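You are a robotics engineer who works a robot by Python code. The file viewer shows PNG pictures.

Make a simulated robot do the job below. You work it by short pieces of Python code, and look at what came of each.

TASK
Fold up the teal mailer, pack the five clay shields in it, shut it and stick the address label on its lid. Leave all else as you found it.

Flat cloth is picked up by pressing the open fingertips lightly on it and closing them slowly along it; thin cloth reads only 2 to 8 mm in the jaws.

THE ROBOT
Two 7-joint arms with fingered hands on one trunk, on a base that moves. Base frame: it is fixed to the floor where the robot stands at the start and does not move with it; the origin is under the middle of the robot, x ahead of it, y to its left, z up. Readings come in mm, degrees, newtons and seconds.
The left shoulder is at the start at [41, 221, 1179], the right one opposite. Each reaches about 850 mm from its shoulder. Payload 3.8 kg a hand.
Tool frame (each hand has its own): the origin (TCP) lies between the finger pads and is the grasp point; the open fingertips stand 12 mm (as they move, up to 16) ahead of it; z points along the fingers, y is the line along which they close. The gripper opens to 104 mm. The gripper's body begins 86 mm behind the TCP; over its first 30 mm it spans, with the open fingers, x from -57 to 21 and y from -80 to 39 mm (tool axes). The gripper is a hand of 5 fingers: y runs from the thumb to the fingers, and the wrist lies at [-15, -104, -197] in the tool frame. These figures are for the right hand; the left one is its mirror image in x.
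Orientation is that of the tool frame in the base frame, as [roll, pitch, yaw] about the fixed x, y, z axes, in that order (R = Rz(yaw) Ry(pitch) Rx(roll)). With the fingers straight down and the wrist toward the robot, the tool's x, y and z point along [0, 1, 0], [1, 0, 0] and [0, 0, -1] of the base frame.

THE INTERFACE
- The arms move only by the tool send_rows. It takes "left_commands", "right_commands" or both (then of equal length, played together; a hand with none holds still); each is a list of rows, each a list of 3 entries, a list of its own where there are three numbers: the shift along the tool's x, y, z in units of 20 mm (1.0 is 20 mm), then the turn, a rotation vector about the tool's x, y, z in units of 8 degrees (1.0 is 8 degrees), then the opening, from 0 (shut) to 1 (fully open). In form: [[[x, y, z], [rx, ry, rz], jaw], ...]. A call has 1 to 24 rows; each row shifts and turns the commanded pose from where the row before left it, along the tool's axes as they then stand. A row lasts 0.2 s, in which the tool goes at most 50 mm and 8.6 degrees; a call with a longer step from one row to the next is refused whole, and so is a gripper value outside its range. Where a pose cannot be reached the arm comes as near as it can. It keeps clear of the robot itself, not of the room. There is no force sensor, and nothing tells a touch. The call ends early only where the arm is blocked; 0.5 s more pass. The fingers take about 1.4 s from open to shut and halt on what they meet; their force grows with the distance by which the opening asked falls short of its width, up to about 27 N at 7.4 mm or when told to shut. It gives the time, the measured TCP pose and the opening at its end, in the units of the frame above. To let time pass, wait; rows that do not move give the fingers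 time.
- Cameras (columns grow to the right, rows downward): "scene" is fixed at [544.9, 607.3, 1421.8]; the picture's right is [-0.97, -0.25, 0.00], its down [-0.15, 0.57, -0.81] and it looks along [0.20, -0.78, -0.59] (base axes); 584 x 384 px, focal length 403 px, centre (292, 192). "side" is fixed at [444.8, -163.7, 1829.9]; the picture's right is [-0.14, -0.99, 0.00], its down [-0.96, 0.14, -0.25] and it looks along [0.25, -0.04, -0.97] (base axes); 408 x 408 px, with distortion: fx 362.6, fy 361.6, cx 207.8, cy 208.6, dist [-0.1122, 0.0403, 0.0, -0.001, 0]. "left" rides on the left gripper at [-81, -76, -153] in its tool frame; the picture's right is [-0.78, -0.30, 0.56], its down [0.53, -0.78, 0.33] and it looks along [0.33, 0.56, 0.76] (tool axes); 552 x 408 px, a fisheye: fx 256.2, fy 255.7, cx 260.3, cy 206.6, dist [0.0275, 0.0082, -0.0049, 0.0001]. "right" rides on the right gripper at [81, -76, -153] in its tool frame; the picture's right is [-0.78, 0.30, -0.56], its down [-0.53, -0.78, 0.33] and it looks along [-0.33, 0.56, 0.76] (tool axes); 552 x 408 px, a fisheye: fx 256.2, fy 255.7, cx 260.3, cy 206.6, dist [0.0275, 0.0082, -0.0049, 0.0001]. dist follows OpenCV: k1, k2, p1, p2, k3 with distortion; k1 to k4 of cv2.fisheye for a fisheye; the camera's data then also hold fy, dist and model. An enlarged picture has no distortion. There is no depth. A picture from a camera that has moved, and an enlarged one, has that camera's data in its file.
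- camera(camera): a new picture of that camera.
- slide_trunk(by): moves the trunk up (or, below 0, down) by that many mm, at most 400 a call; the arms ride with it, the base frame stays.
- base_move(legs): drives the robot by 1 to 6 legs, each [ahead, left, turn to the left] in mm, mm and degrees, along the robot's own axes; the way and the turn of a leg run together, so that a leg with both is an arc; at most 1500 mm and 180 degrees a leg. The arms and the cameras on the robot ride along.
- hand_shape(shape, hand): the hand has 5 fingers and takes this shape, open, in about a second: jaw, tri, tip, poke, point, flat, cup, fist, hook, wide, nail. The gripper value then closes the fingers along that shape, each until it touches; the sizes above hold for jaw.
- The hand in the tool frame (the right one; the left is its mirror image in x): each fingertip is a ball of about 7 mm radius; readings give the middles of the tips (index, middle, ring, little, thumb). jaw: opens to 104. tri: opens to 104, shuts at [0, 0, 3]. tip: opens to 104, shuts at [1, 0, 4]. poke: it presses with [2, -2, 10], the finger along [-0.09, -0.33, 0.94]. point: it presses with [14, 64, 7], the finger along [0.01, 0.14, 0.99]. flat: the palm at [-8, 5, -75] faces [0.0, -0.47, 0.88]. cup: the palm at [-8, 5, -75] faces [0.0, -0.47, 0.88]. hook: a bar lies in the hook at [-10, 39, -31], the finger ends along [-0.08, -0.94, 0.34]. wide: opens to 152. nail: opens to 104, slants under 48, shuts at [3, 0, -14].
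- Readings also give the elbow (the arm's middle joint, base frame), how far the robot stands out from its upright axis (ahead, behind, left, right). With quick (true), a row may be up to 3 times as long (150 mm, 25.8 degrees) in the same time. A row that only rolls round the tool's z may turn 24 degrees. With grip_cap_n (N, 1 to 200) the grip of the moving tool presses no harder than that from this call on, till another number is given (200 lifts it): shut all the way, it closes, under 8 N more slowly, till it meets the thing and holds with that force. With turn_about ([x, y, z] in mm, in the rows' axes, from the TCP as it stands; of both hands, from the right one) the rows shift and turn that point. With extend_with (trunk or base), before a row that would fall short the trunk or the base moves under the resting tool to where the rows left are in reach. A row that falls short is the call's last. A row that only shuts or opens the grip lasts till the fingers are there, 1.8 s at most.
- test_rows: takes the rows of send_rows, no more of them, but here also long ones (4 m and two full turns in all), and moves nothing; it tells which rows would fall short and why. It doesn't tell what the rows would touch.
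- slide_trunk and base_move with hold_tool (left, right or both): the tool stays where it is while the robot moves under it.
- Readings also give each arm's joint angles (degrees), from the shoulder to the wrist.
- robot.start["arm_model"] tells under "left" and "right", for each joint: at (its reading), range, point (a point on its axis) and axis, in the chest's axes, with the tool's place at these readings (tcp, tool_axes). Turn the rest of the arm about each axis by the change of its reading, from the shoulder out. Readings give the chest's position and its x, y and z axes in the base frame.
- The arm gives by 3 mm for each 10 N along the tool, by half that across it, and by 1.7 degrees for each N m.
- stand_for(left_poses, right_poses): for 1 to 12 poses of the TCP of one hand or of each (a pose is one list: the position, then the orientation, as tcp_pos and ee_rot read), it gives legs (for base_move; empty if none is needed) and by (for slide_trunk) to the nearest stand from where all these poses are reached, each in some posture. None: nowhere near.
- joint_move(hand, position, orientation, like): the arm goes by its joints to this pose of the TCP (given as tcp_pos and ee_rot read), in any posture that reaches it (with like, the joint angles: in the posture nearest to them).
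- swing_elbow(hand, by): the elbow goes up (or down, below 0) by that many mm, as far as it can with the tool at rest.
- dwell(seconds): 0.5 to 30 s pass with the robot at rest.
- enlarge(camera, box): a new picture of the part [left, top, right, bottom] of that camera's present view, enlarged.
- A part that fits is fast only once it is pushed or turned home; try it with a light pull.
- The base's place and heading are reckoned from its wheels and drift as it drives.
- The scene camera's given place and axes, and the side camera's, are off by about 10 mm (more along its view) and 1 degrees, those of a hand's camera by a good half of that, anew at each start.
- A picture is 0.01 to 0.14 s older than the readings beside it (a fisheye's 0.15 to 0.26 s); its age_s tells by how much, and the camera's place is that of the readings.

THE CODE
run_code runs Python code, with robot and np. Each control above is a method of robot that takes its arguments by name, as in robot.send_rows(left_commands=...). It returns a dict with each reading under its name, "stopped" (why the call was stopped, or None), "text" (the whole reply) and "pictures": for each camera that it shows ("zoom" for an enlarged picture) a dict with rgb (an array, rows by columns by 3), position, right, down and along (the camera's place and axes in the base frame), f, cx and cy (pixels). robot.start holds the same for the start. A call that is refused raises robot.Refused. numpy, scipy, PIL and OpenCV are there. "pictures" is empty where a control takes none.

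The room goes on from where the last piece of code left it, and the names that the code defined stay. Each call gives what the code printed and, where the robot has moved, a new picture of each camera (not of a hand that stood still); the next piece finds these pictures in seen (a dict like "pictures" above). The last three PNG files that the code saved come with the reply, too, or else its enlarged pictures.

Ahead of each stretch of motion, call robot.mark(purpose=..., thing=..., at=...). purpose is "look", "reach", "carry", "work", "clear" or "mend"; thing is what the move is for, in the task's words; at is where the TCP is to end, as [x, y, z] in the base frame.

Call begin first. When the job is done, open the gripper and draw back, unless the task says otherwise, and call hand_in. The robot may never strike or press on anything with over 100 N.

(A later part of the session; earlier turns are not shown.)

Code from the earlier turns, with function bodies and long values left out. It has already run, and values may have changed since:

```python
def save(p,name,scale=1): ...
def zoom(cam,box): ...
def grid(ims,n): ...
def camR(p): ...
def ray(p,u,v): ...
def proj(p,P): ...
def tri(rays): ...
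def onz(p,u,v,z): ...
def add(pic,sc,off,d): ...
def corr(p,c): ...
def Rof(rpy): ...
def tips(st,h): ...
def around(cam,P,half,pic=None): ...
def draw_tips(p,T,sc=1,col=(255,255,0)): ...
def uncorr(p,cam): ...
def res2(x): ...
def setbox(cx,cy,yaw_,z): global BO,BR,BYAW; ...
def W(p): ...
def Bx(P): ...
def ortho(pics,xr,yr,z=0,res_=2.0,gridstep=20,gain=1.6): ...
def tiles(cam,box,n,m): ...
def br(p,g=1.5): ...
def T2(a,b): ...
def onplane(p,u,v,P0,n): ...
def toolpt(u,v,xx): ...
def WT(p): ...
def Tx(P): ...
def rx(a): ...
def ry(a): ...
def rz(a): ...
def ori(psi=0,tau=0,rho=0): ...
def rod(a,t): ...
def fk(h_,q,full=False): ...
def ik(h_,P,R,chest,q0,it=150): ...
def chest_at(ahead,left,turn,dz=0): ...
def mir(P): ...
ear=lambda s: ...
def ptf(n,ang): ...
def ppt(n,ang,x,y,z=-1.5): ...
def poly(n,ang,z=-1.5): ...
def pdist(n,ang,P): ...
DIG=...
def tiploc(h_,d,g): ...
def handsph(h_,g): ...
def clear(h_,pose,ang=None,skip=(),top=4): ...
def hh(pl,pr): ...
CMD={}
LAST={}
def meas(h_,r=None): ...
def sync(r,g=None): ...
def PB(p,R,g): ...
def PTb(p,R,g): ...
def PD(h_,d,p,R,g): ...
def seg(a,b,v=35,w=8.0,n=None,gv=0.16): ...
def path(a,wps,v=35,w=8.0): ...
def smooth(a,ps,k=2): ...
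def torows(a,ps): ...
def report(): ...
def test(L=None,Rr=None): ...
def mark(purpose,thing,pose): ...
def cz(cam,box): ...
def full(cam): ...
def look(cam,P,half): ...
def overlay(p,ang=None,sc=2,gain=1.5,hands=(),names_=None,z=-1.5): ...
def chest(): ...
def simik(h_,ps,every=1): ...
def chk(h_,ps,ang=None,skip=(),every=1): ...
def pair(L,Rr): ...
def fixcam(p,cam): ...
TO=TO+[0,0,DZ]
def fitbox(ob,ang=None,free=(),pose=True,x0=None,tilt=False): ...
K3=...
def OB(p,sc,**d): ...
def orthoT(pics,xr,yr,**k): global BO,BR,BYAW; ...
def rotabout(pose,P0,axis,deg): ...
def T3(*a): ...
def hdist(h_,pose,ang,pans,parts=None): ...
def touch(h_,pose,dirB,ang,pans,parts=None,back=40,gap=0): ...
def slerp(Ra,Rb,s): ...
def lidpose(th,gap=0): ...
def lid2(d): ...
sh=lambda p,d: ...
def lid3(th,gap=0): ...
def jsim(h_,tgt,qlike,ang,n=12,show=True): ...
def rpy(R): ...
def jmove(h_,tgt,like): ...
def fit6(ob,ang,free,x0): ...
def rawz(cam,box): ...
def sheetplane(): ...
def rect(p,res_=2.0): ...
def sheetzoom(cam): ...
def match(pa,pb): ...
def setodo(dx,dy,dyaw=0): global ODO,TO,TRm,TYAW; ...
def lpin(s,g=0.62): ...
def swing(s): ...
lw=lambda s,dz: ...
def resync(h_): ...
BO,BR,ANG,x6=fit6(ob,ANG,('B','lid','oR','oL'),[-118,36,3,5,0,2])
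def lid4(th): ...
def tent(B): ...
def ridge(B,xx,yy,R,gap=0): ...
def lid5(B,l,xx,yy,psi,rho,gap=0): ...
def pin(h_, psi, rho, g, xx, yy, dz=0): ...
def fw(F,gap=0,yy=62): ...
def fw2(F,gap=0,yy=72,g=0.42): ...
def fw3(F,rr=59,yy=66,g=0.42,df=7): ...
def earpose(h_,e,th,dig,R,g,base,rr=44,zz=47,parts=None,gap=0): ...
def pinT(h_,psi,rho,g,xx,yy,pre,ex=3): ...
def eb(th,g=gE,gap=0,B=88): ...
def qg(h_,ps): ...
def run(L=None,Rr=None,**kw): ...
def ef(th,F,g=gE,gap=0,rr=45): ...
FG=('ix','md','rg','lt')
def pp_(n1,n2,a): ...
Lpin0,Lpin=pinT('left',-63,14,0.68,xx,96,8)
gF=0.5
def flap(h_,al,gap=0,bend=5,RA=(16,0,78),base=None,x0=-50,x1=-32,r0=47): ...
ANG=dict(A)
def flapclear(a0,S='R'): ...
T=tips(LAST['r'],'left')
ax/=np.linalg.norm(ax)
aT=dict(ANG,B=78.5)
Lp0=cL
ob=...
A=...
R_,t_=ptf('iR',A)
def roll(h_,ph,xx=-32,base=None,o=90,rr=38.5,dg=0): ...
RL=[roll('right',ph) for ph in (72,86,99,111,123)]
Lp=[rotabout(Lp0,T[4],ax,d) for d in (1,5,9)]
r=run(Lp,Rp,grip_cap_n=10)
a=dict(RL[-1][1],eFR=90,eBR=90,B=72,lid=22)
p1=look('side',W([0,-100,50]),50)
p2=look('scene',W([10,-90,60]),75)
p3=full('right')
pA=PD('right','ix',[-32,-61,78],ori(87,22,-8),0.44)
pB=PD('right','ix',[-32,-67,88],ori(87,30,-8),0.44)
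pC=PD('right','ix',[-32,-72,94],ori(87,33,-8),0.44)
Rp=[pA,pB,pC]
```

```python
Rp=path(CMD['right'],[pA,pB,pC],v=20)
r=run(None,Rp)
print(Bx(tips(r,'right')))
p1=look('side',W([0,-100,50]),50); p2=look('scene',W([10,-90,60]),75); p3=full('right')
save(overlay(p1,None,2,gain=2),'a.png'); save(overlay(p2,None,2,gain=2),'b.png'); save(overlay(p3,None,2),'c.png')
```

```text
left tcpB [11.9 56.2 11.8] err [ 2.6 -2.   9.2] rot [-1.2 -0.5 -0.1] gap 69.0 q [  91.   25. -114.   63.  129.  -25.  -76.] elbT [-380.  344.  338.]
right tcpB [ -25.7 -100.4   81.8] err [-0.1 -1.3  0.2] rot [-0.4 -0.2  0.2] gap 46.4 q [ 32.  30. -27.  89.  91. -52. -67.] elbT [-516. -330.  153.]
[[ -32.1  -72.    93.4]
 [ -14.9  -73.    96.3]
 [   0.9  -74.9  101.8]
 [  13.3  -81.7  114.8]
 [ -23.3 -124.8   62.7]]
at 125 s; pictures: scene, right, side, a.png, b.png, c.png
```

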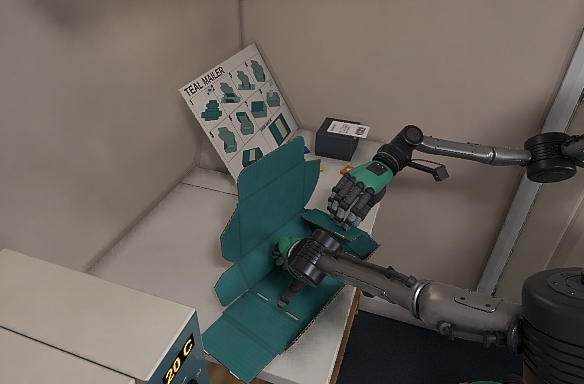

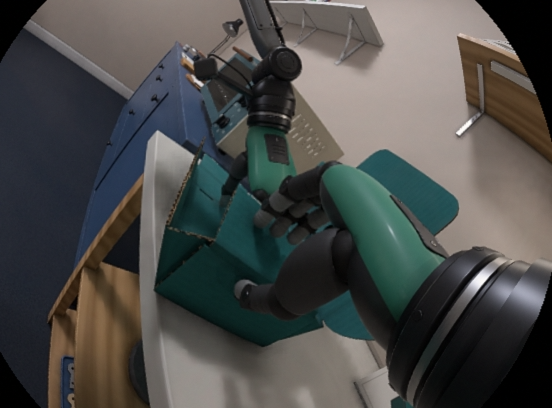

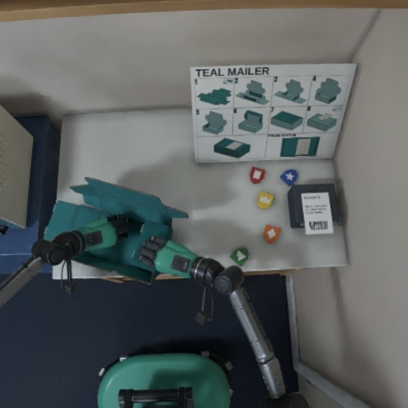

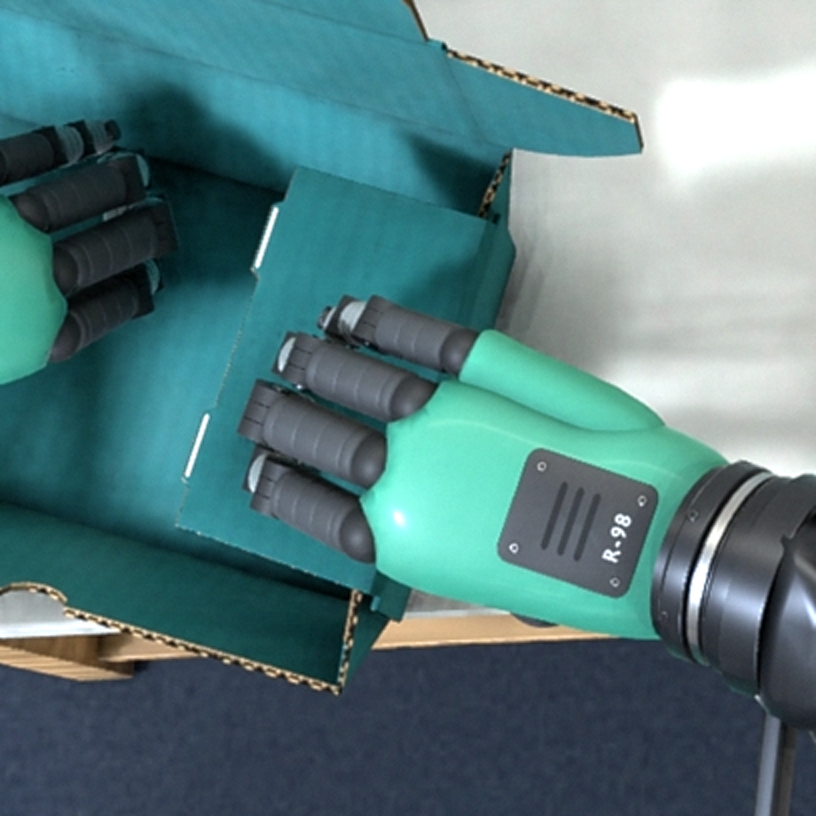

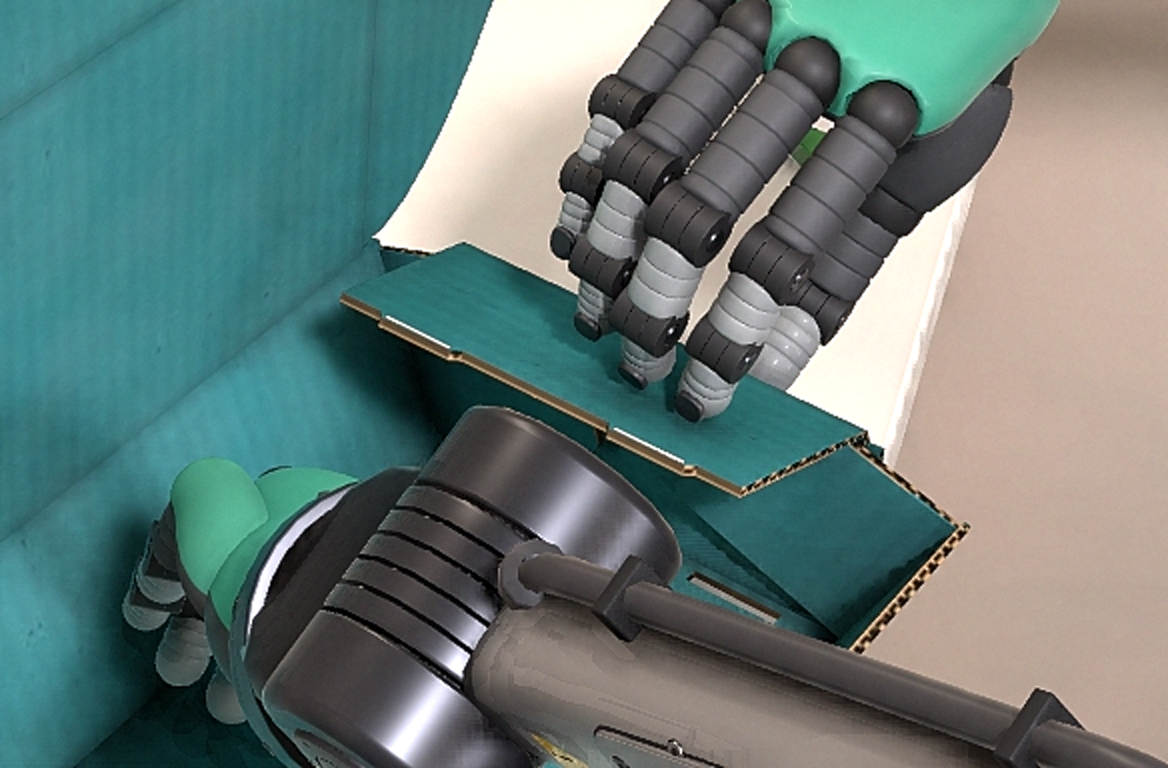

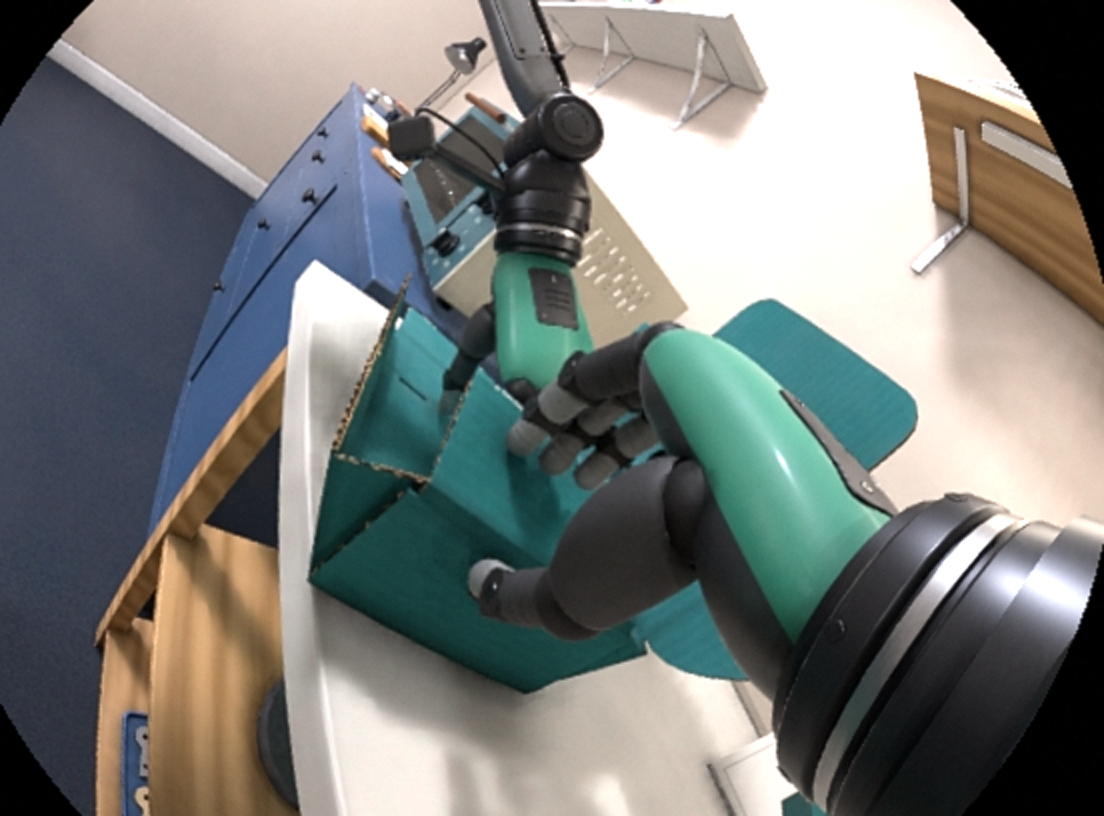

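```python
ob=OB(p1,2,iRBm=(297,168),iRFm=(177,526),fRm=(338,690),wRm=(636,118),bR=(512,152))+OB(p2,2,iRBm=(343,297),iRFm=(742,491),fRm=(966,526),bR=(378,240),sRF=(735,598))+OB(p3,2,oRF=(408,487),iRFm=(476,372),fRm=(334,455))
x,A=fitbox(ob,dict(ANG,oR=90,sR=30,iR=35,eBR=88,eFR=88,B=68),free=('B','lid','F','oR','sR','iR'),pose=False)
ANG=dict(A)
from scipy.optimize import brentq
def anchorB(psi,rho,g,th,zf):
    t=brentq(lambda t:(ori(psi,t,rho)@(tiploc('left','ix',g)-tiploc('left','th',g)))[2]-(zf-7),-20,60); return PD('left','th',[*th,7],ori(psi,t,rho),g),t
for psi,rho,yy in ((10,-30,95),(10,-40,95),(20,-30,85),(20,-40,80),(10,-50,90),(25,-50,70)):
    for g,xx in ((0.9,5),):
        P,t=anchorB(psi,rho,g,(xx,yy),42); P2=PD('left','th',[xx,yy,7],BR.T@P[1],0.62)
        q,e1,e2,pts=ik('left',P[0],P[1],chest(),[30,30,-20,80,80,-45,20])
        print(psi,rho,round(t),[np.round(Bx(P[0]+P[1]@tiploc('left',k,g))) for k in ('ix','rg')],clear('left',P,ANG,skip=('base','table','oL'),top=4),np.round(q),round(e1))
        print('    ',[np.round(Bx(P2[0]+P2[1]@tiploc('left',k,0.62))) for k in ('ix','rg')],clear('left',P2,dict(ANG,B=90),skip=('base','table','oL'),top=4))
```

```text
centre T [-77.9  42.7  -0. ] yawT -18.79 pitch 0.0 {'B': 67.2, 'lid': 23.6, 'F': 65.7, 'oR': 89.4, 'sR': 19.3, 'iR': 53.0} res [ 0.5 -0.2 -0.3  0.4  0.3 -0.1  0.3  0.1  0.2 -0.8  0.7 -0.1  0.4  0.7 -0.4 -0.4  0.8  0.8  0.2  0.3 -0.7 -0.1 -0.8 -1.6  0.  -2.9]
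10 -30 20 [array([102., 126.,  42.]), array([ 97., 156.,  27.])] [(-9.6, 'eBL', 'rg2'), (-2.8, 'wL', 'ix0'), (16.2, 'B', 'ix2'), (24.1, 'lid', 'ix2')] [ 48.  23. -41.  62.  54. -26.  20.] 0
     [array([ 76., 116.,  33.]), array([ 71., 146.,  19.])] [(-11.3, 'wL', 'ix0'), (-10.2, 'eBL', 'md1'), (5.2, 'B', 'ix2'), (20.1, 'lid', 'ix1')]
10 -40 22 [array([ 99., 133.,  42.]), array([ 94., 161.,  22.])] [(-8.5, 'eBL', 'md2'), (12.1, 'wL', 'ix0'), (18.5, 'eFL', 'wrist'), (20.5, 'iL', 'lt1')] [ 44.  21. -33.  59.  71. -24.   5.] 0
     [array([ 74., 122.,  33.]), array([ 69., 149.,  14.])] [(-8.9, 'eBL', 'md2'), (2.0, 'wL', 'ix0'), (7.9, 'eFL', 'wrist'), (9.0, 'B', 'ix2')]
20 -30 20 [array([ 95., 132.,  42.]), array([ 85., 161.,  27.])] [(-8.3, 'eBL', 'md2'), (2.4, 'wL', 'ix0'), (19.1, 'B', 'ix2'), (23.2, 'eFL', 'wrist')] [ 43.  22. -39.  70.  23. -29.  51.] 0
     [array([ 72., 118.,  33.]), array([ 61., 147.,  19.])] [(-9.9, 'eBL', 'ix1'), (-9.9, 'wL', 'ix0'), (4.4, 'B', 'ix2'), (14.4, 'eFL', 'wrist')]
20 -40 22 [array([ 91., 134.,  42.]), array([ 82., 160.,  22.])] [(-8.3, 'eBL', 'md2'), (4.9, 'eFL', 'wrist'), (13.2, 'wL', 'ix1'), (18.2, 'sL', 'lt2')] [ 39.  22. -34.  69.  30. -22.  49.] 0
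     [array([ 69., 118.,  33.]), array([ 59., 144.,  14.])] [(-8.1, 'eBL', 'ix2'), (-2.9, 'eFL', 'wrist'), (0.9, 'wL', 'ix0'), (4.1, 'B', 'ix2')]
10 -50 26 [array([ 94., 139.,  42.]), array([ 90., 162.,  18.])] [(-9.1, 'eBL', 'md2'), (-1.3, 'eFL', 'wrist'), (8.6, 'iL', 'lt1'), (9.7, 'sL', 'lt2')] [ 38.  15. -21.  57.  82. -24.  -9.] 0
     [array([ 71., 124.,  34.]), array([ 66., 148.,  10.])] [(-11.0, 'eFL', 'wrist'), (-8.3, 'eBL', 'ix2'), (1.1, 'sL', 'lt1'), (3.0, 'iL', 'lt1')]
25 -50 26 [array([ 79., 140.,  42.]), array([ 69., 162.,  18.])] [(-19.2, 'eFL', 'wrist'), (-3.1, 'F', 'wrist'), (2.4, 'eBL', 'md2'), (8.6, 'sL', 'lt1')] [ 30.  16. -25.  72.  14. -16.  63.] 0
     [array([ 60., 120.,  34.]), array([ 49., 142.,  10.])] [(-20.7, 'eFL', 'wrist'), (-12.4, 'F', 'wrist'), (1.1, 'eBL', 'ix2'), (7.2, 'sL', 'lt1')]
at 125 s; pictures: none, as the robot has not moved
```

```python
cR=CMD['right']; cL=CMD['left']; tix=cR[0]+cR[1]@tiploc('right','ix',cR[2])
for d in (0,-10,-18,-24):
    P=rotabout(cR,tix,BR[:,1],d)
    print(d,[ (round(hdist('right',P,dict(ANG,B=b,lid=l),['lid','tk']),0),round(hdist('right',P,dict(ANG,B=b,lid=l),['wR']),0)) for b,l in ((84,28),(88,34),(91,38))],np.round(Bx(P[0]+P[1]@tiploc('right','th',cR[2]))),clear('right',P,ANG,top=3),np.round(ik('right',P[0],P[1],chest(),LAST['r']['right_joint angles'],it=20)[0]))
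Rl=ori(-30,12,0); gl=0.68
def tk(B,l,gap=0):
    a=dict(ANG,B=B,lid=l); n=ptf('tk',a)[0][:,2]
    return touch('left',PD('left','ix',ppt('tk',a,307,38,-12),Rl,gl),n,a,['tk'],FG,back=30,gap=gap),a
TK=[tk(67,24),tk(71,28),tk(76,31),tk(81,34),tk(86,36),tk(90,38)]
Rlean=rotabout(cR,tix,BR[:,1],-20)
for p,a in TK: print(np.round(Bx(p[0])),clear('left',p,a,top=3),hh(p,Rlean))
t0=tk(67,24,gap=8)[0]
Lw=[(sh(Lpin0,[-22,8,45]),35),(PB([-22,70,170],ori(-50,6,8),gl),48),(sh(t0,[-38,4,36]),48),(sh(t0,[0,0,30]),35),(t0,25)]
Lp=smooth(cL,path(cL,Lw),1); chk('left',Lp,ANG); simik('left',Lp+[p for p,a in TK],3); test(Lp+[p for p,a in TK])
```

```text
0 [(np.float64(15.0), np.float64(11.0)), (np.float64(-3.0), np.float64(-10.0)), (np.float64(-10.0), np.float64(-10.0))] [ -24. -123.   63.] [(0.4, 'iR', 'ix2'), (5.7, 'oR', 'th2'), (6.2, 'sR', 'th2')] [ 33.  29. -26.  88.  91. -53. -67.]
-10 [(np.float64(21.0), np.float64(20.0)), (np.float64(-1.0), np.float64(-5.0)), (np.float64(-9.0), np.float64(-6.0))] [ -19. -123.   65.] [(0.4, 'iR', 'ix2'), (5.7, 'oR', 'th2'), (5.8, 'sR', 'th2')] [ 30.  30. -26.  92.  89. -48. -74.]
-18 [(np.float64(26.0), np.float64(26.0)), (np.float64(3.0), np.float64(2.0)), (np.float64(-10.0), np.float64(-9.0))] [ -15. -123.   67.] [(0.4, 'iR', 'ix2'), (5.7, 'oR', 'th2'), (5.7, 'sR', 'th2')] [ 27.  30. -25.  95.  87. -44. -80.]
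-24 [(np.float64(29.0), np.float64(30.0)), (np.float64(6.0), np.float64(6.0)), (np.float64(-10.0), np.float64(-11.0))] [ -12. -123.   69.] [(0.4, 'iR', 'ix2'), (5.8, 'oR', 'th2'), (5.8, 'sR', 'th2')] [ 25.  30. -25.  97.  86. -42. -85.]
[ 65.  64. 228.] [(-0.0, 'tk', 'ix2'), (34.8, 'lid', 'ix2'), (57.8, 'wL', 'rg2')] (169.2, 'th2', 'rg1')
[ 37.  64. 228.] [(-0.0, 'tk', 'ix2'), (34.8, 'lid', 'ix2'), (56.0, 'wL', 'rg2')] (155.9, 'ix2', 'rg1')
[  7.  64. 226.] [(-0.0, 'tk', 'ix2'), (33.8, 'lid', 'md2'), (54.1, 'wL', 'rg2')] (142.0, 'ix2', 'rg1')
[-21.  64. 219.] [(-0.0, 'tk', 'ix2'), (32.5, 'lid', 'md2'), (52.1, 'wL', 'rg2')] (130.3, 'ix2', 'rg0')
[-46.  64. 211.] [(0.0, 'tk', 'ix2'), (31.5, 'lid', 'md2'), (50.3, 'wL', 'rg2')] (122.9, 'ix2', 'rg0')
[-66.  64. 201.] [(-0.0, 'tk', 'ix2'), (30.6, 'lid', 'md2'), (48.8, 'wL', 'rg2')] (116.7, 'ix2', 'md0')
0 [-2. 62. 29.] [(17.7, 'base', 'ix2'), (20.3, 'oL', 'th2'), (20.7, 'table', 'ix2')]
1 [-11.  65.  58.] [(41.3, 'lid', 'lt1'), (47.2, 'iR', 'ix0'), (47.7, 'F', 'th2')]
2 [-16.  67.  94.] [(44.1, 'lid', 'lt1'), (55.4, 'F', 'th2'), (55.6, 'eFL', 'th2')]
3 [-19.  69. 132.] [(45.4, 'lid', 'lt1'), (48.2, 'tk', 'lt1'), (54.8, 'wL', 'lt1')]
4 [-17.  69. 168.] [(41.7, 'tk', 'lt1'), (43.5, 'lid', 'lt2'), (53.2, 'wL', 'lt2')]
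5 [ -3.  69. 201.] [(27.9, 'tk', 'rg1'), (39.8, 'lid', 'rg2'), (55.6, 'wL', 'lt2')]
6 [ 16.  69. 232.] [(9.2, 'tk', 'rg1'), (47.7, 'lid', 'rg2'), (62.5, 'wL', 'rg2')]
7 [ 35.  68. 255.] [(4.9, 'tk', 'rg2'), (61.8, 'lid', 'md2'), (77.4, 'wL', 'rg2')]
8 [ 54.  66. 261.] [(6.9, 'tk', 'ix2'), (66.3, 'lid', 'md2'), (83.4, 'wL', 'rg2')]
9 [ 69.  65. 255.] [(6.3, 'tk', 'ix2'), (62.0, 'lid', 'ix2'), (76.2, 'wL', 'th2')]
10 [ 73.  64. 243.] [(7.8, 'tk', 'ix2'), (51.2, 'lid', 'ix2'), (64.7, 'wL', 'th2')]
11 [ 73.  64. 228.] [(7.6, 'tk', 'ix2'), (36.9, 'lid', 'ix2'), (55.8, 'wL', 'th2')]
0 [ 74.  30. -80.  64.  96. -45. -65.] 0 0 elb [-404.  361.  279.] wr [-123.  201.  220.]
3 [ 70.  32. -57.  74.  85. -63. -47.] 0 0 elb [-414.  378.  276.] wr [-127.  223.  320.]
6 [ 79.  29. -54.  70.  82. -65. -26.] 0 0 elb [-395.  363.  313.] wr [-114.  220.  408.]
9 [ 85.  18. -54.  52.  80. -63. -25.] 0 0 elb [-372.  312.  339.] wr [-75. 199. 426.]
12 [ 81.  19. -53.  54.  79. -61. -25.] 0 0 elb [-376.  317.  321.] wr [-79. 200. 399.]
15 [ 72.  38. -53.  86.  78. -61. -11.] 0 0 elb [-423.  402.  293.] wr [-161.  228.  390.]
17 [ 67.  46. -53.  98.  77. -58.  -7.] 0 0 elb [-454.  437.  285.] wr [-203.  242.  372.]
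left 18 every row is in reach
left fingertips at the last pose, as now bent (base frame): [[627.0, 74.0, 1010.0], [640.0, 85.0, 1010.0], [653.0, 94.0, 1014.0], [664.0, 105.0, 1026.0], [582.0, 146.0, 993.0]]
at 125 s; pictures: scene, side
```

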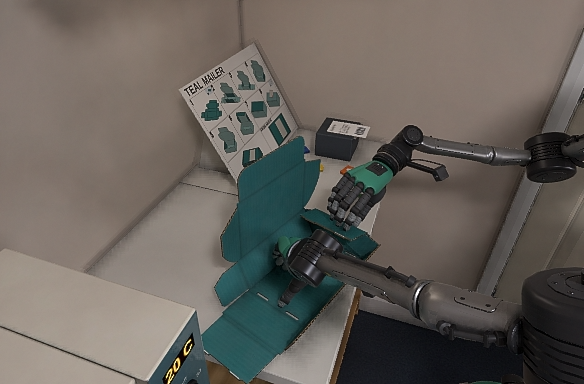

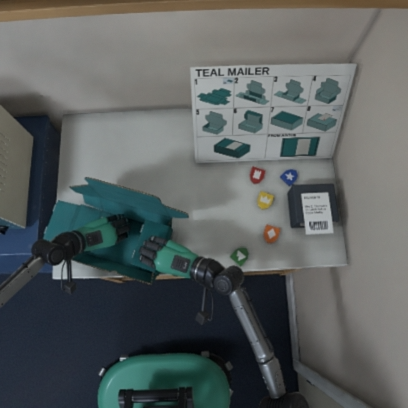

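```python
Rlean=PD('right','ix',[-32,-72,93],ori(74,33,-18),cR[2])
print([ (round(hdist('right',Rlean,dict(ANG,B=b,lid=l),['lid','tk']),0),round(hdist('right',Rlean,dict(ANG,B=b,lid=l),['wR']),0)) for b,l in ((84,28),(88,34),(91,38))],[np.round(Bx(Rlean[0]+Rlean[1]@tiploc('right',k,cR[2]))) for k in DIG],clear('right',Rlean,ANG,top=3))
Lw=[(sh(Lpin0,[-22,8,45]),35),(PB([-22,70,175],ori(-50,6,8),gl),48),(sh(t0,[-44,4,44]),48),(sh(t0,[2,0,36]),35),(t0,25)]
Lp=smooth(cL,path(cL,Lw),1); print([clear('left',p,ANG,top=1)[0][0] for p in Lp])
Lp+=[p for p,a in TK[:3]]+[tk(79,33)[0]]
Rp=[cR]*4+seg(cR,Rlean,n=4)
mark('mend','back wall of the teal mailer',Lp[-1])
r=run(Lp,Rp)
a=dict(ANG,B=79,lid=33)
p1=look('side',W([0,-40,60]),70); p2=look('scene',W([10,-40,100]),120); p3=full('right')
save(overlay(p1,a,2,gain=1.8),'a.png'); save(overlay(p2,a,2,gain=1.8),'b.png')
```

```text
[(np.float64(28.0), np.float64(28.0)), (np.float64(8.0), np.float64(5.0)), (np.float64(-6.0), np.float64(-11.0))] [array([-32., -72.,  93.]), array([-16., -76.,  98.]), array([ -3., -81., 106.]), array([  5., -92., 123.]), array([ -31., -125.,   64.])] [(-0.5, 'iR', 'ix2'), (7.5, 'oR', 'th2'), (7.8, 'sR', 'th2')]
[17.7, 41.3, 44.1, 45.3, 42.1, 29.8, 15.7, 13.6, 13.0, 10.7, 8.9, 7.6]
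left tcpB [-10.   63.  221.1] err [ 0.6 -1.1 -1. ] rot [-0.1  0.3  0.1] gap 68.9 q [ 121.   37. -124.   83.  130.  -28.  -22.] elbT [-420.  396.  466.]
right tcpB [ -29.9 -101.7   81.7] err [ 0.  -1.3 -0.5] rot [ 0.2 -0.1  0.3] gap 45.6 q [ 24.  34. -28. 104.  68. -35. -50.] elbT [-552. -348.  141.]
at 130 s; pictures: scene, right, left, side, a.png, b.png
```

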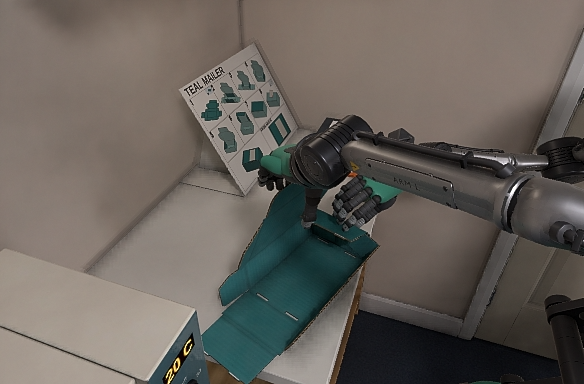

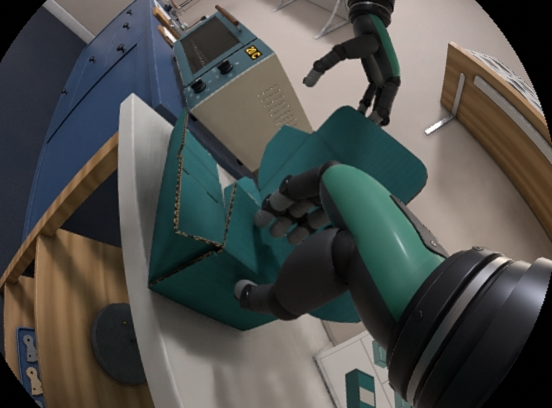

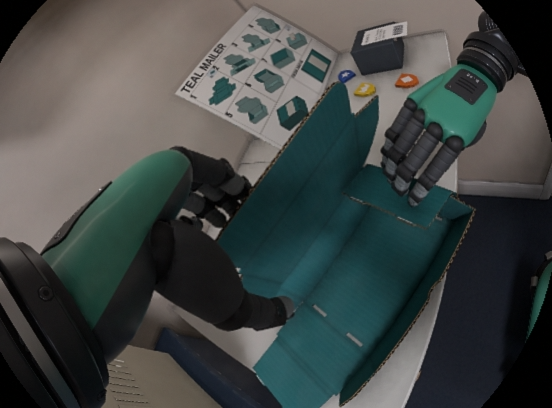

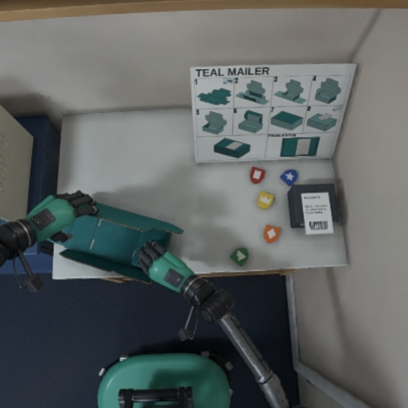

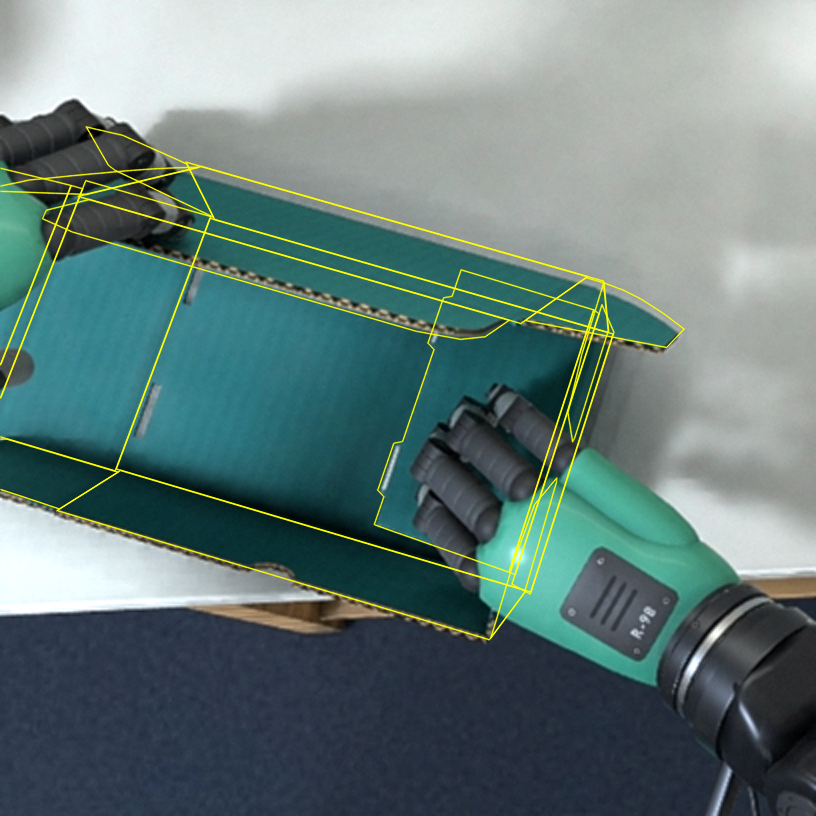

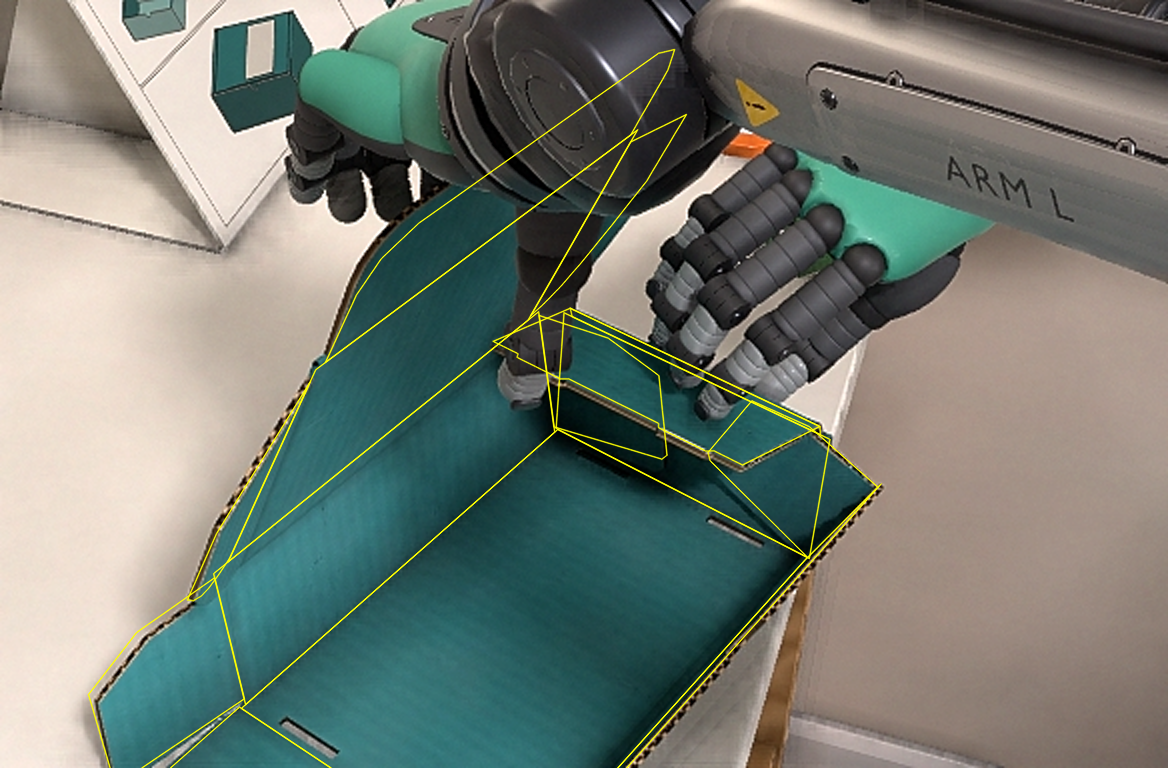

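```python
ob=OB(p1,2,wRm=(664,350),fRm=(490,641),sLF=(148,410))+OB(p2,2,eLB=(97,703),bL=(213,583),lidL=(320,361),sLB=(310,737),sRF=(735,531),fRm=(880,489))
x,A=fitbox(ob,dict(ANG,B=82,lid=29),free=('B','lid','F'))
setbox(x[0],x[1],x[2],TO[2]); ANG=dict(A)
Rlow=PD('right','ix',[-32,-69,84],ori(74,29,-18),cR[2])
Lp=[tk(85,30)[0],tk(88,32)[0],tk(91,33.5)[0]]
print(hdist('right',Rlow,dict(ANG,B=91,lid=33.5),['lid','wR']),[np.round(Bx(p[0])) for p in Lp])
r=run(Lp,[Rlow])
a=dict(ANG,B=91,lid=33.5,iR=66)
p1=look('side',W([0,-40,60]),70); p2=look('scene',W([10,0,80]),130); p3=full('right')
save(overlay(p1,a,2,gain=1.8),'a.png'); save(overlay(p2,a,2,gain=1.8),'b.png')
```

```text
centre T [-77.1  43.5  -0. ] yawT -18.65 pitch -0.0 {'B': 83.5, 'lid': 26.3, 'F': 64.3} res [-0.2 -1.3 -1.1 -0.1  0.3  0.2 -0.8 -0.8  2.9 -1.2 -1.   2.5 -0.2 -0.2 -0.   0.1  0.5 -0.8]
-0.23438184864686384 [array([-26.,  64., 220.]), array([-43.,  64., 214.]), array([-59.,  64., 207.])]
left tcpB [-57.9  63.6 207.5] err [ 0.7 -0.4  0.5] rot [-0.1  0.   0.2] gap 68.8 q [ 126.   45. -127.   97.  120.  -25.  -14.] elbT [-448.  430.  463.]
right tcpB [-31.5 -98.3  74.6] err [-0.8 -0.3 -0.4] rot [-0.1 -0.3  0.3] gap 46.4 q [ 26.  32. -29. 104.  60. -39. -42.] elbT [-543. -344.  140.]
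at 131 s; pictures: scene, right, left, side, a.png, b.png
```

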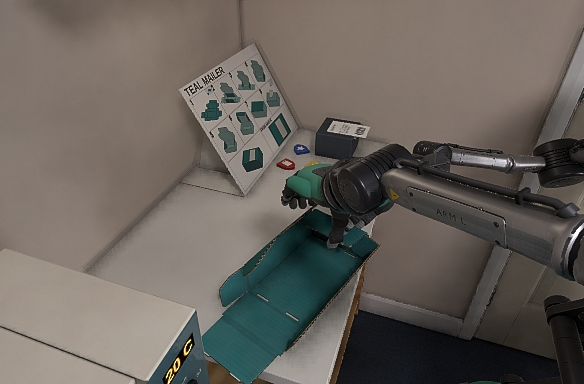

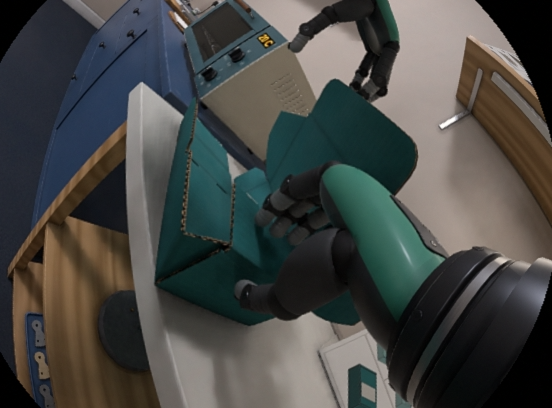

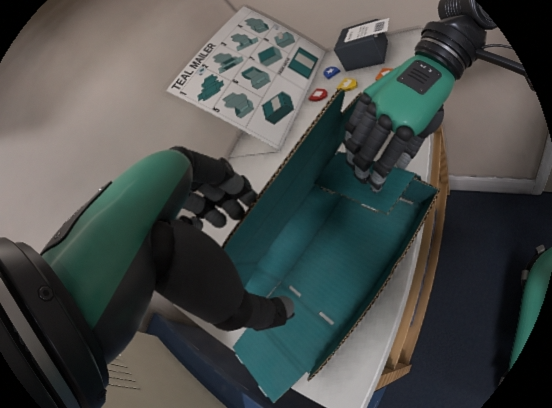

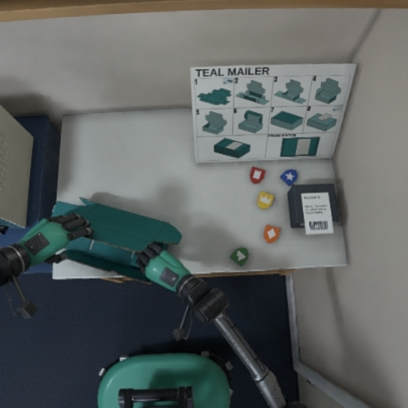

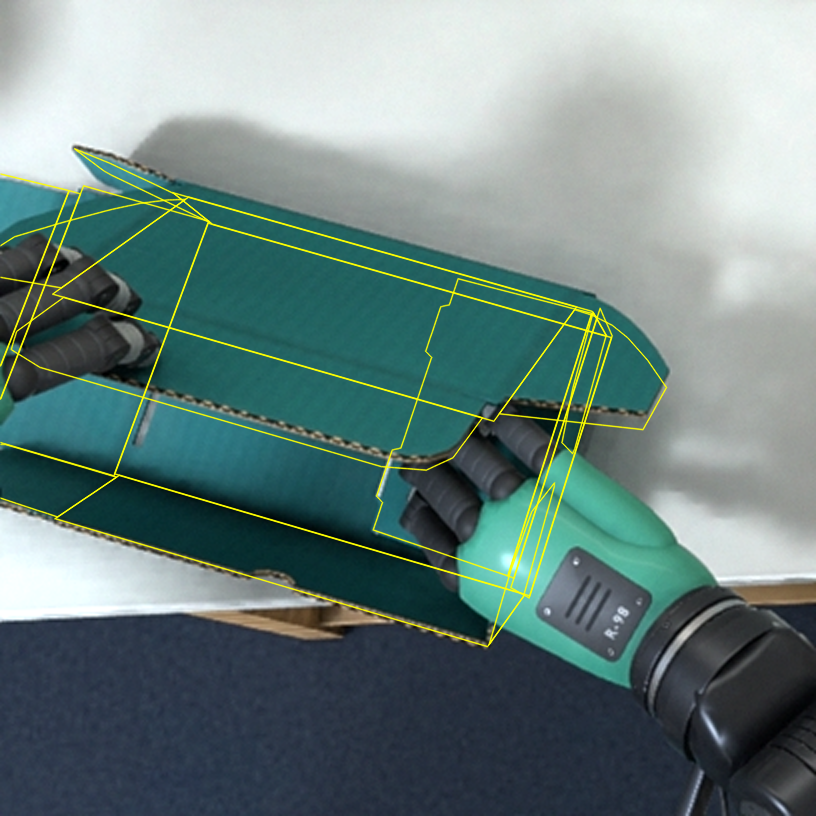

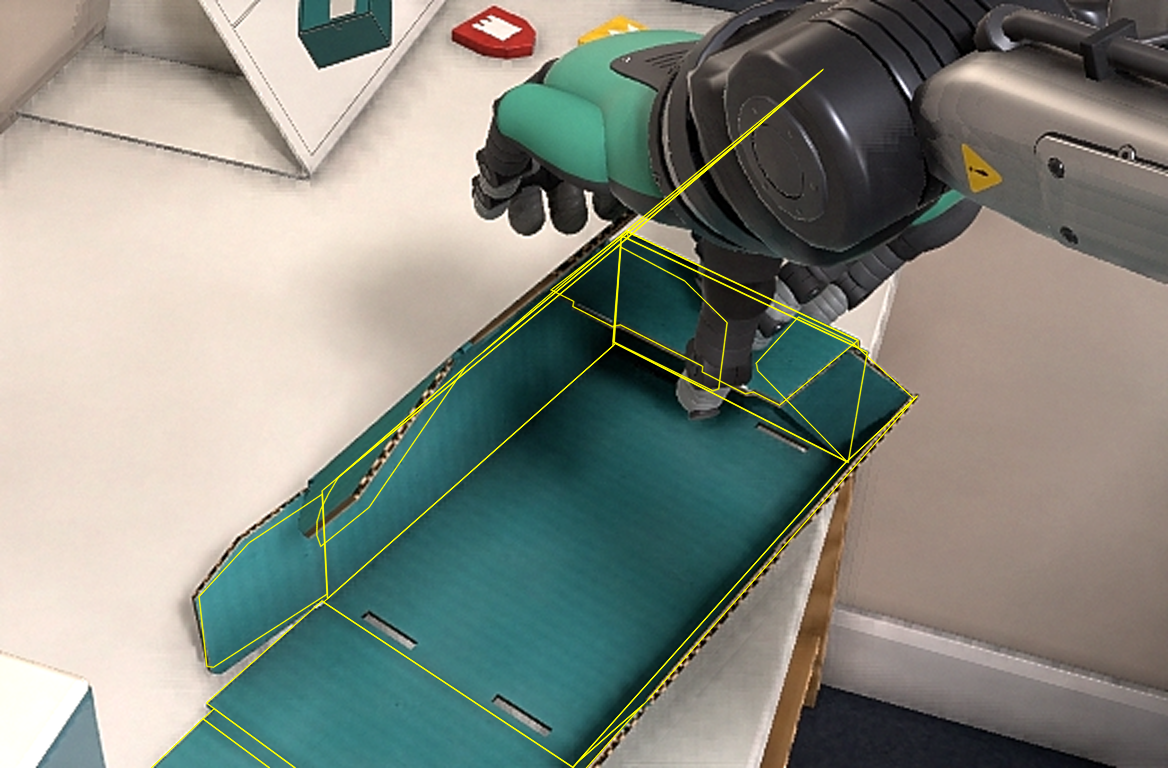

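```python
Lp=[tk(87,31)[0],tk(85,29)[0],tk(83,27.5)[0],sh(tk(81,26)[0],[3,0,10]),sh(tk(81,26)[0],[-2,0,34])]
print([clear('left',p,dict(ANG,B=83,lid=27),top=1) for p in Lp[2:]])
r=run(Lp)
a=dict(ANG,B=83,lid=28,iR=66)
p1=look('side',W([0,-40,60]),70); p2=look('scene',W([10,0,80]),130); p3=full('right')
save(overlay(p1,a,2,gain=1.8),'a.png'); save(overlay(p2,a,2,gain=1.8),'b.png')
```

```text
[[(-1.5, 'tk', 'ix2')], [(17.4, 'tk', 'ix2')], [(23.6, 'tk', 'ix2')]]
left tcpB [  0.6  61.4 261.7] err [ 1.  -2.6  0.9] rot [-0.   0.1  0.2] gap 68.4 q [ 120.   36. -116.   79.  126.  -35.  -20.] elbT [-417.  393.  465.]
right tcpB [-30.1 -99.4  74.9] err [ 0.6 -1.4 -0.1] rot [-0.2 -0.3  0.1] gap 46.2 q [ 25.  32. -30. 104.  60. -38. -43.] elbT [-546. -344.  146.]
at 133 s; pictures: scene, left, side, a.png, b.png
```

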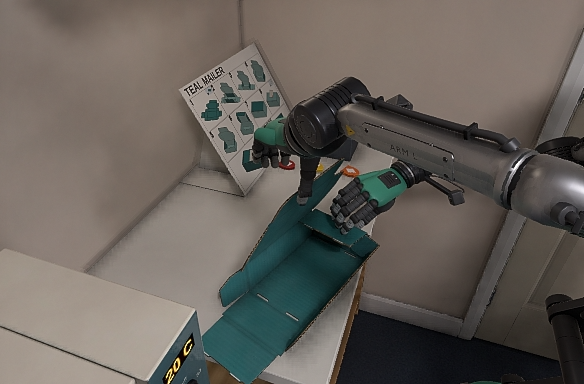

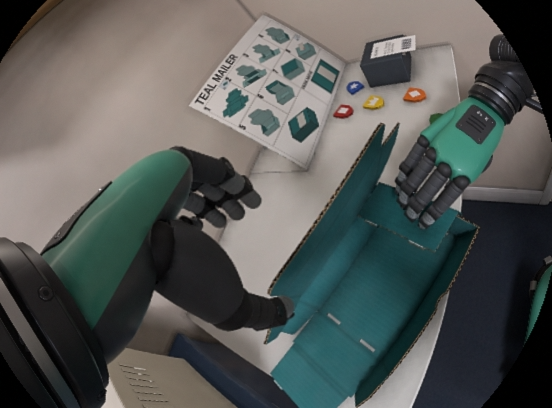

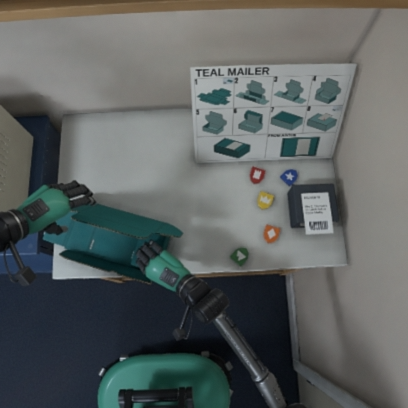

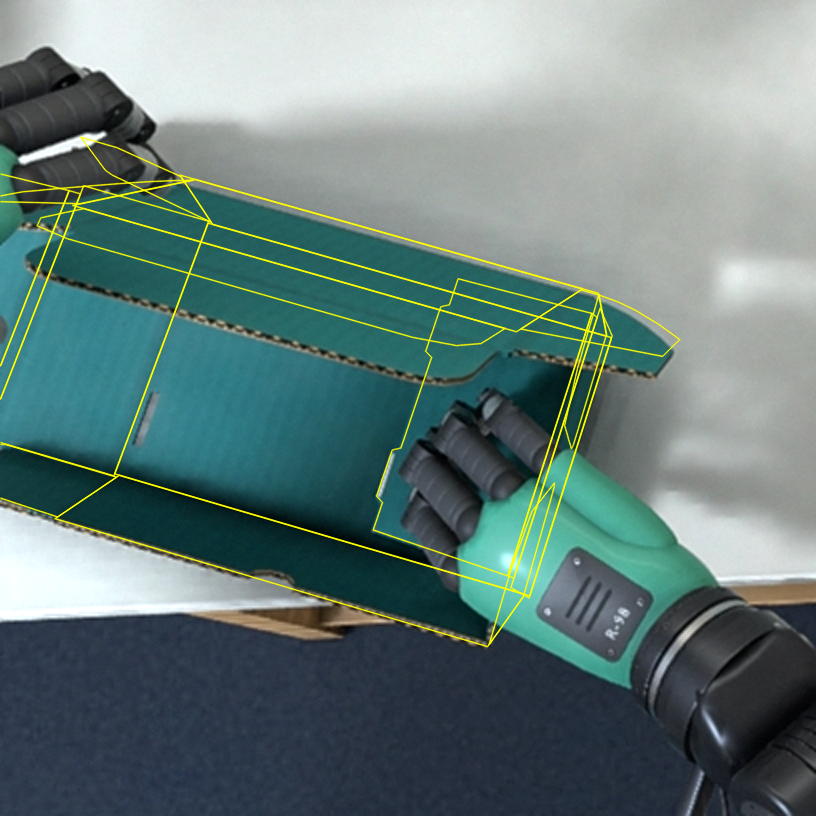

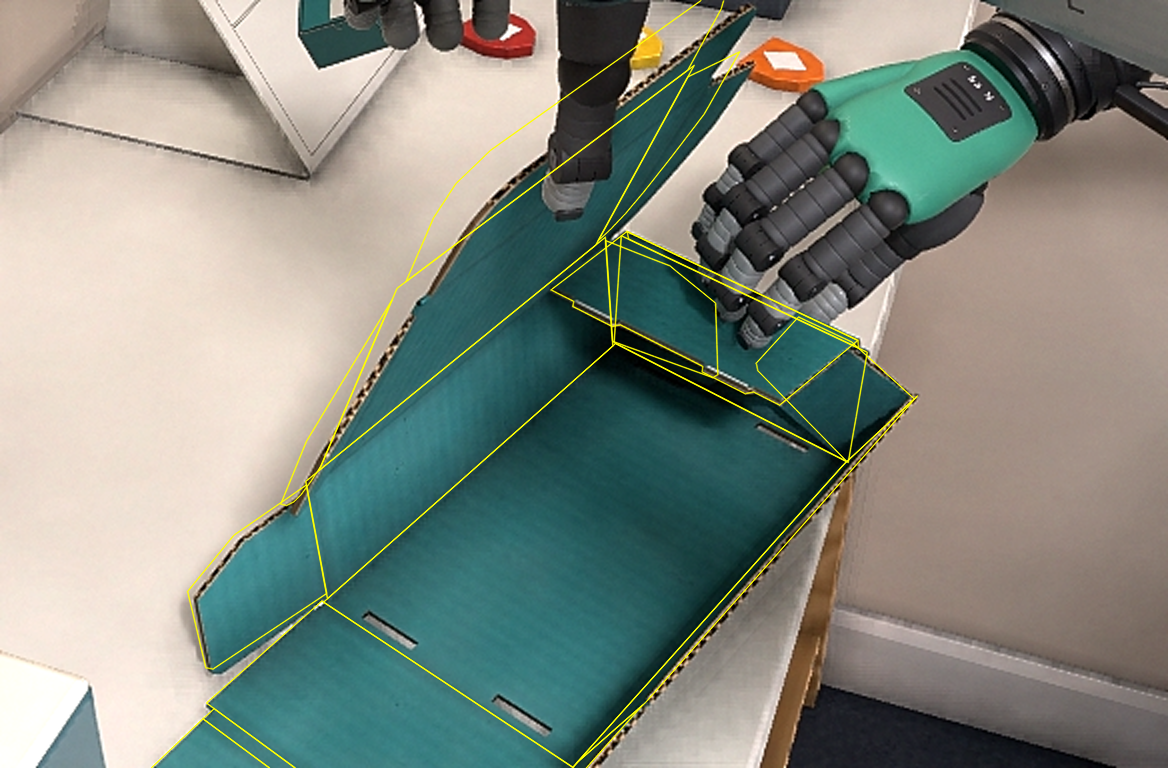

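```python
ANG.update(B=85.5,lid=30,iR=66,F=64.5)
def holdF(psi,tau,rho,g,xx,yy,pre=0):
    R=ori(psi,tau,rho); P=PD('left','md',[xx,yy,7],R,g); zmin=min(Bx(P[0]+P[1]@tiploc('left',k,g))[2] for k in FG); return sh(P,[0,0,7-zmin-pre])
for psi,tau,rho,xx,yy in ((-12,-17,-13,-8,55),(-20,-17,-13,-8,50),(-20,-17,-13,0,50),(-12,-20,-13,-4,55)):
    P=holdF(psi,tau,rho,1.0,xx,yy)
    for g in np.arange(1,0.2,-0.01):
        Q=holdF(psi,tau-4,rho,g,xx,yy)
        if hdist('left',Q,dict(ANG,F=91),['F','eFL'],('th',))<0: break
    print(psi,tau,xx,np.round(Bx(P[0]+P[1]@tiploc('left','th',1))),clear('left',P,ANG,skip=('base','table','oL'),top=3),np.round(ik('left',P[0],P[1],chest(),LAST['r']['left_joint angles'])[0]))
    print('   ',round(g,2),np.round(Bx(Q[0]+Q[1]@tiploc('left','th',g))),clear('left',Q,dict(ANG,F=91),skip=('base','table','oL'),top=4),min(hh(Q,roll('right',ph)[0]) for ph in (90,110,135)))
```

```text
-12 -17 -8 [-118.   76.   45.] [(-1.1, 'F', 'th1'), (17.7, 'eFL', 'th1'), (38.7, 'wL', 'palm')] [ 69.  29. -68.  67.  77. -67.   3.]
    0.76 [-93.  70.  44.] [(-0.3, 'F', 'th1'), (19.2, 'tk', 'wrist'), (22.6, 'eFL', 'th1'), (25.9, 'lid', 'palm')] (81.8, 'ix0', 'md0')
-20 -17 -8 [-114.   86.   45.] [(-4.3, 'F', 'th1'), (9.1, 'eFL', 'th1'), (33.4, 'wL', 'palm')] [ 70.  26. -67.  62.  80. -70.  -8.]
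    0.8 [-94.  79.  46.] [(-0.0, 'F', 'th1'), (13.8, 'tk', 'wrist'), (17.6, 'eFL', 'th1'), (20.5, 'wL', 'wrist')] (74.5, 'ix0', 'md0')
-20 -17 0 [-106.   86.   45.] [(-9.8, 'F', 'th2'), (8.2, 'eFL', 'th2'), (26.5, 'wL', 'palm')] [ 70.  24. -67.  58.  80. -70. -10.]
    0.88 [-93.  82.  49.] [(-0.1, 'F', 'th1'), (11.0, 'tk', 'wrist'), (14.7, 'eFL', 'th1'), (15.8, 'wL', 'wrist')] (77.0, 'ix0', 'md0')
-12 -20 -4 [-112.   77.   51.] [(-2.7, 'F', 'th2'), (17.6, 'eFL', 'th1'), (29.5, 'tk', 'wrist')] [ 71.  25. -69.  61.  79. -70.   1.]
    0.8 [-91.  72.  50.] [(-0.1, 'F', 'th1'), (6.9, 'tk', 'wrist'), (15.2, 'lid', 'wrist'), (15.3, 'wL', 'wrist')] (83.1, 'ix0', 'md0')
at 133 s; pictures: none, as the robot has not moved
```

```python
cL=CMD['left']
H0=holdF(-12,-17,-13,1.0,-16,52)
Lw=[(PB([-85,64,262],ori(-26,5,-3),0.8),45),(sh(H0,[-16,2,110]),48),(sh(H0,[-5,0,30]),40),(sh(H0,[0,0,3]),20)]
Lp=smooth(cL,path(cL,Lw),1)+[sh(H0,[0,0,-6])]
chk('left',Lp,ANG,skip=('base',)); pair(Lp,None); test(Lp)
mark('reach','front wall of the teal mailer',Lp[-1])
r=run(Lp)
print(Bx(tips(r,'left')))
```

```text
0 [-43.  64. 261.] [(19.6, 'tk', 'ix2'), (73.2, 'lid', 'md2'), (87.9, 'wL', 'rg2')]
1 [-75.  64. 254.] [(11.8, 'tk', 'rg2'), (72.3, 'lid', 'rg2'), (84.9, 'wL', 'rg2')]
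2 [-86.  63. 232.] [(1.4, 'tk', 'rg1'), (53.8, 'lid', 'rg2'), (67.1, 'wL', 'rg2')]
3 [-86.  62. 201.] [(-3.0, 'tk', 'rg0'), (30.9, 'lid', 'rg1'), (43.6, 'wL', 'rg1')]
4 [-87.  61. 171.] [(7.5, 'tk', 'rg0'), (19.7, 'lid', 'rg1'), (29.4, 'wL', 'rg1')]
5 [-86.  60. 141.] [(13.5, 'tk', 'palm'), (21.7, 'lid', 'rg0'), (26.1, 'wL', 'rg0')]
6 [-83.  59. 114.] [(22.4, 'tk', 'palm'), (25.1, 'lid', 'palm'), (29.0, 'wL', 'palm')]
7 [-80.  58.  87.] [(30.6, 'lid', 'palm'), (30.6, 'wL', 'palm'), (31.4, 'tk', 'palm')]
8 [-76.  58.  64.] [(31.2, 'F', 'th2'), (36.3, 'table', 'rg2'), (37.2, 'wL', 'palm')]
9 [-74.  58.  47.] [(17.8, 'F', 'th2'), (19.5, 'table', 'rg2'), (31.8, 'eFL', 'th1')]
10 [-71.  58.  34.] [(6.0, 'table', 'rg2'), (7.3, 'F', 'th1'), (24.5, 'eFL', 'th1')]
11 [-71.  58.  25.] [(-3.0, 'table', 'rg2'), (1.5, 'F', 'th1'), (19.8, 'oL', 'lt2')]
hands 6 (87.5, 'ix2', 'ix1')
left 12 every row is in reach
left fingertips at the last pose, as now bent (base frame): [[626.0, 79.0, 814.0], [636.0, 92.0, 810.0], [647.0, 104.0, 810.0], [660.0, 116.0, 819.0], [567.0, 136.0, 838.0]]
left tcpB [-69.4  57.7  29.7] err [1.6 0.  5.2] rot [ 0.2 -0.9  0.2] gap 97.8 q [ 101.   27. -124.   70.  120.  -41.    1.] elbT [-381.  356.  383.]
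right tcpB [-31.3 -99.2  76.1] err [-0.6 -1.2  1.1] rot [-0.  -0.4  0.1] gap 46.2 q [ 26.  32. -30. 104.  60. -39. -43.] elbT [-544. -345.  144.]
[[ -17.1   35.7   12.6]
 [ -15.7   53.1    7.7]
 [ -10.9   67.8    6.8]
 [  -3.2   85.7   22.1]
 [-124.6   72.4   43.7]]
at 136 s; pictures: scene, left, side
```

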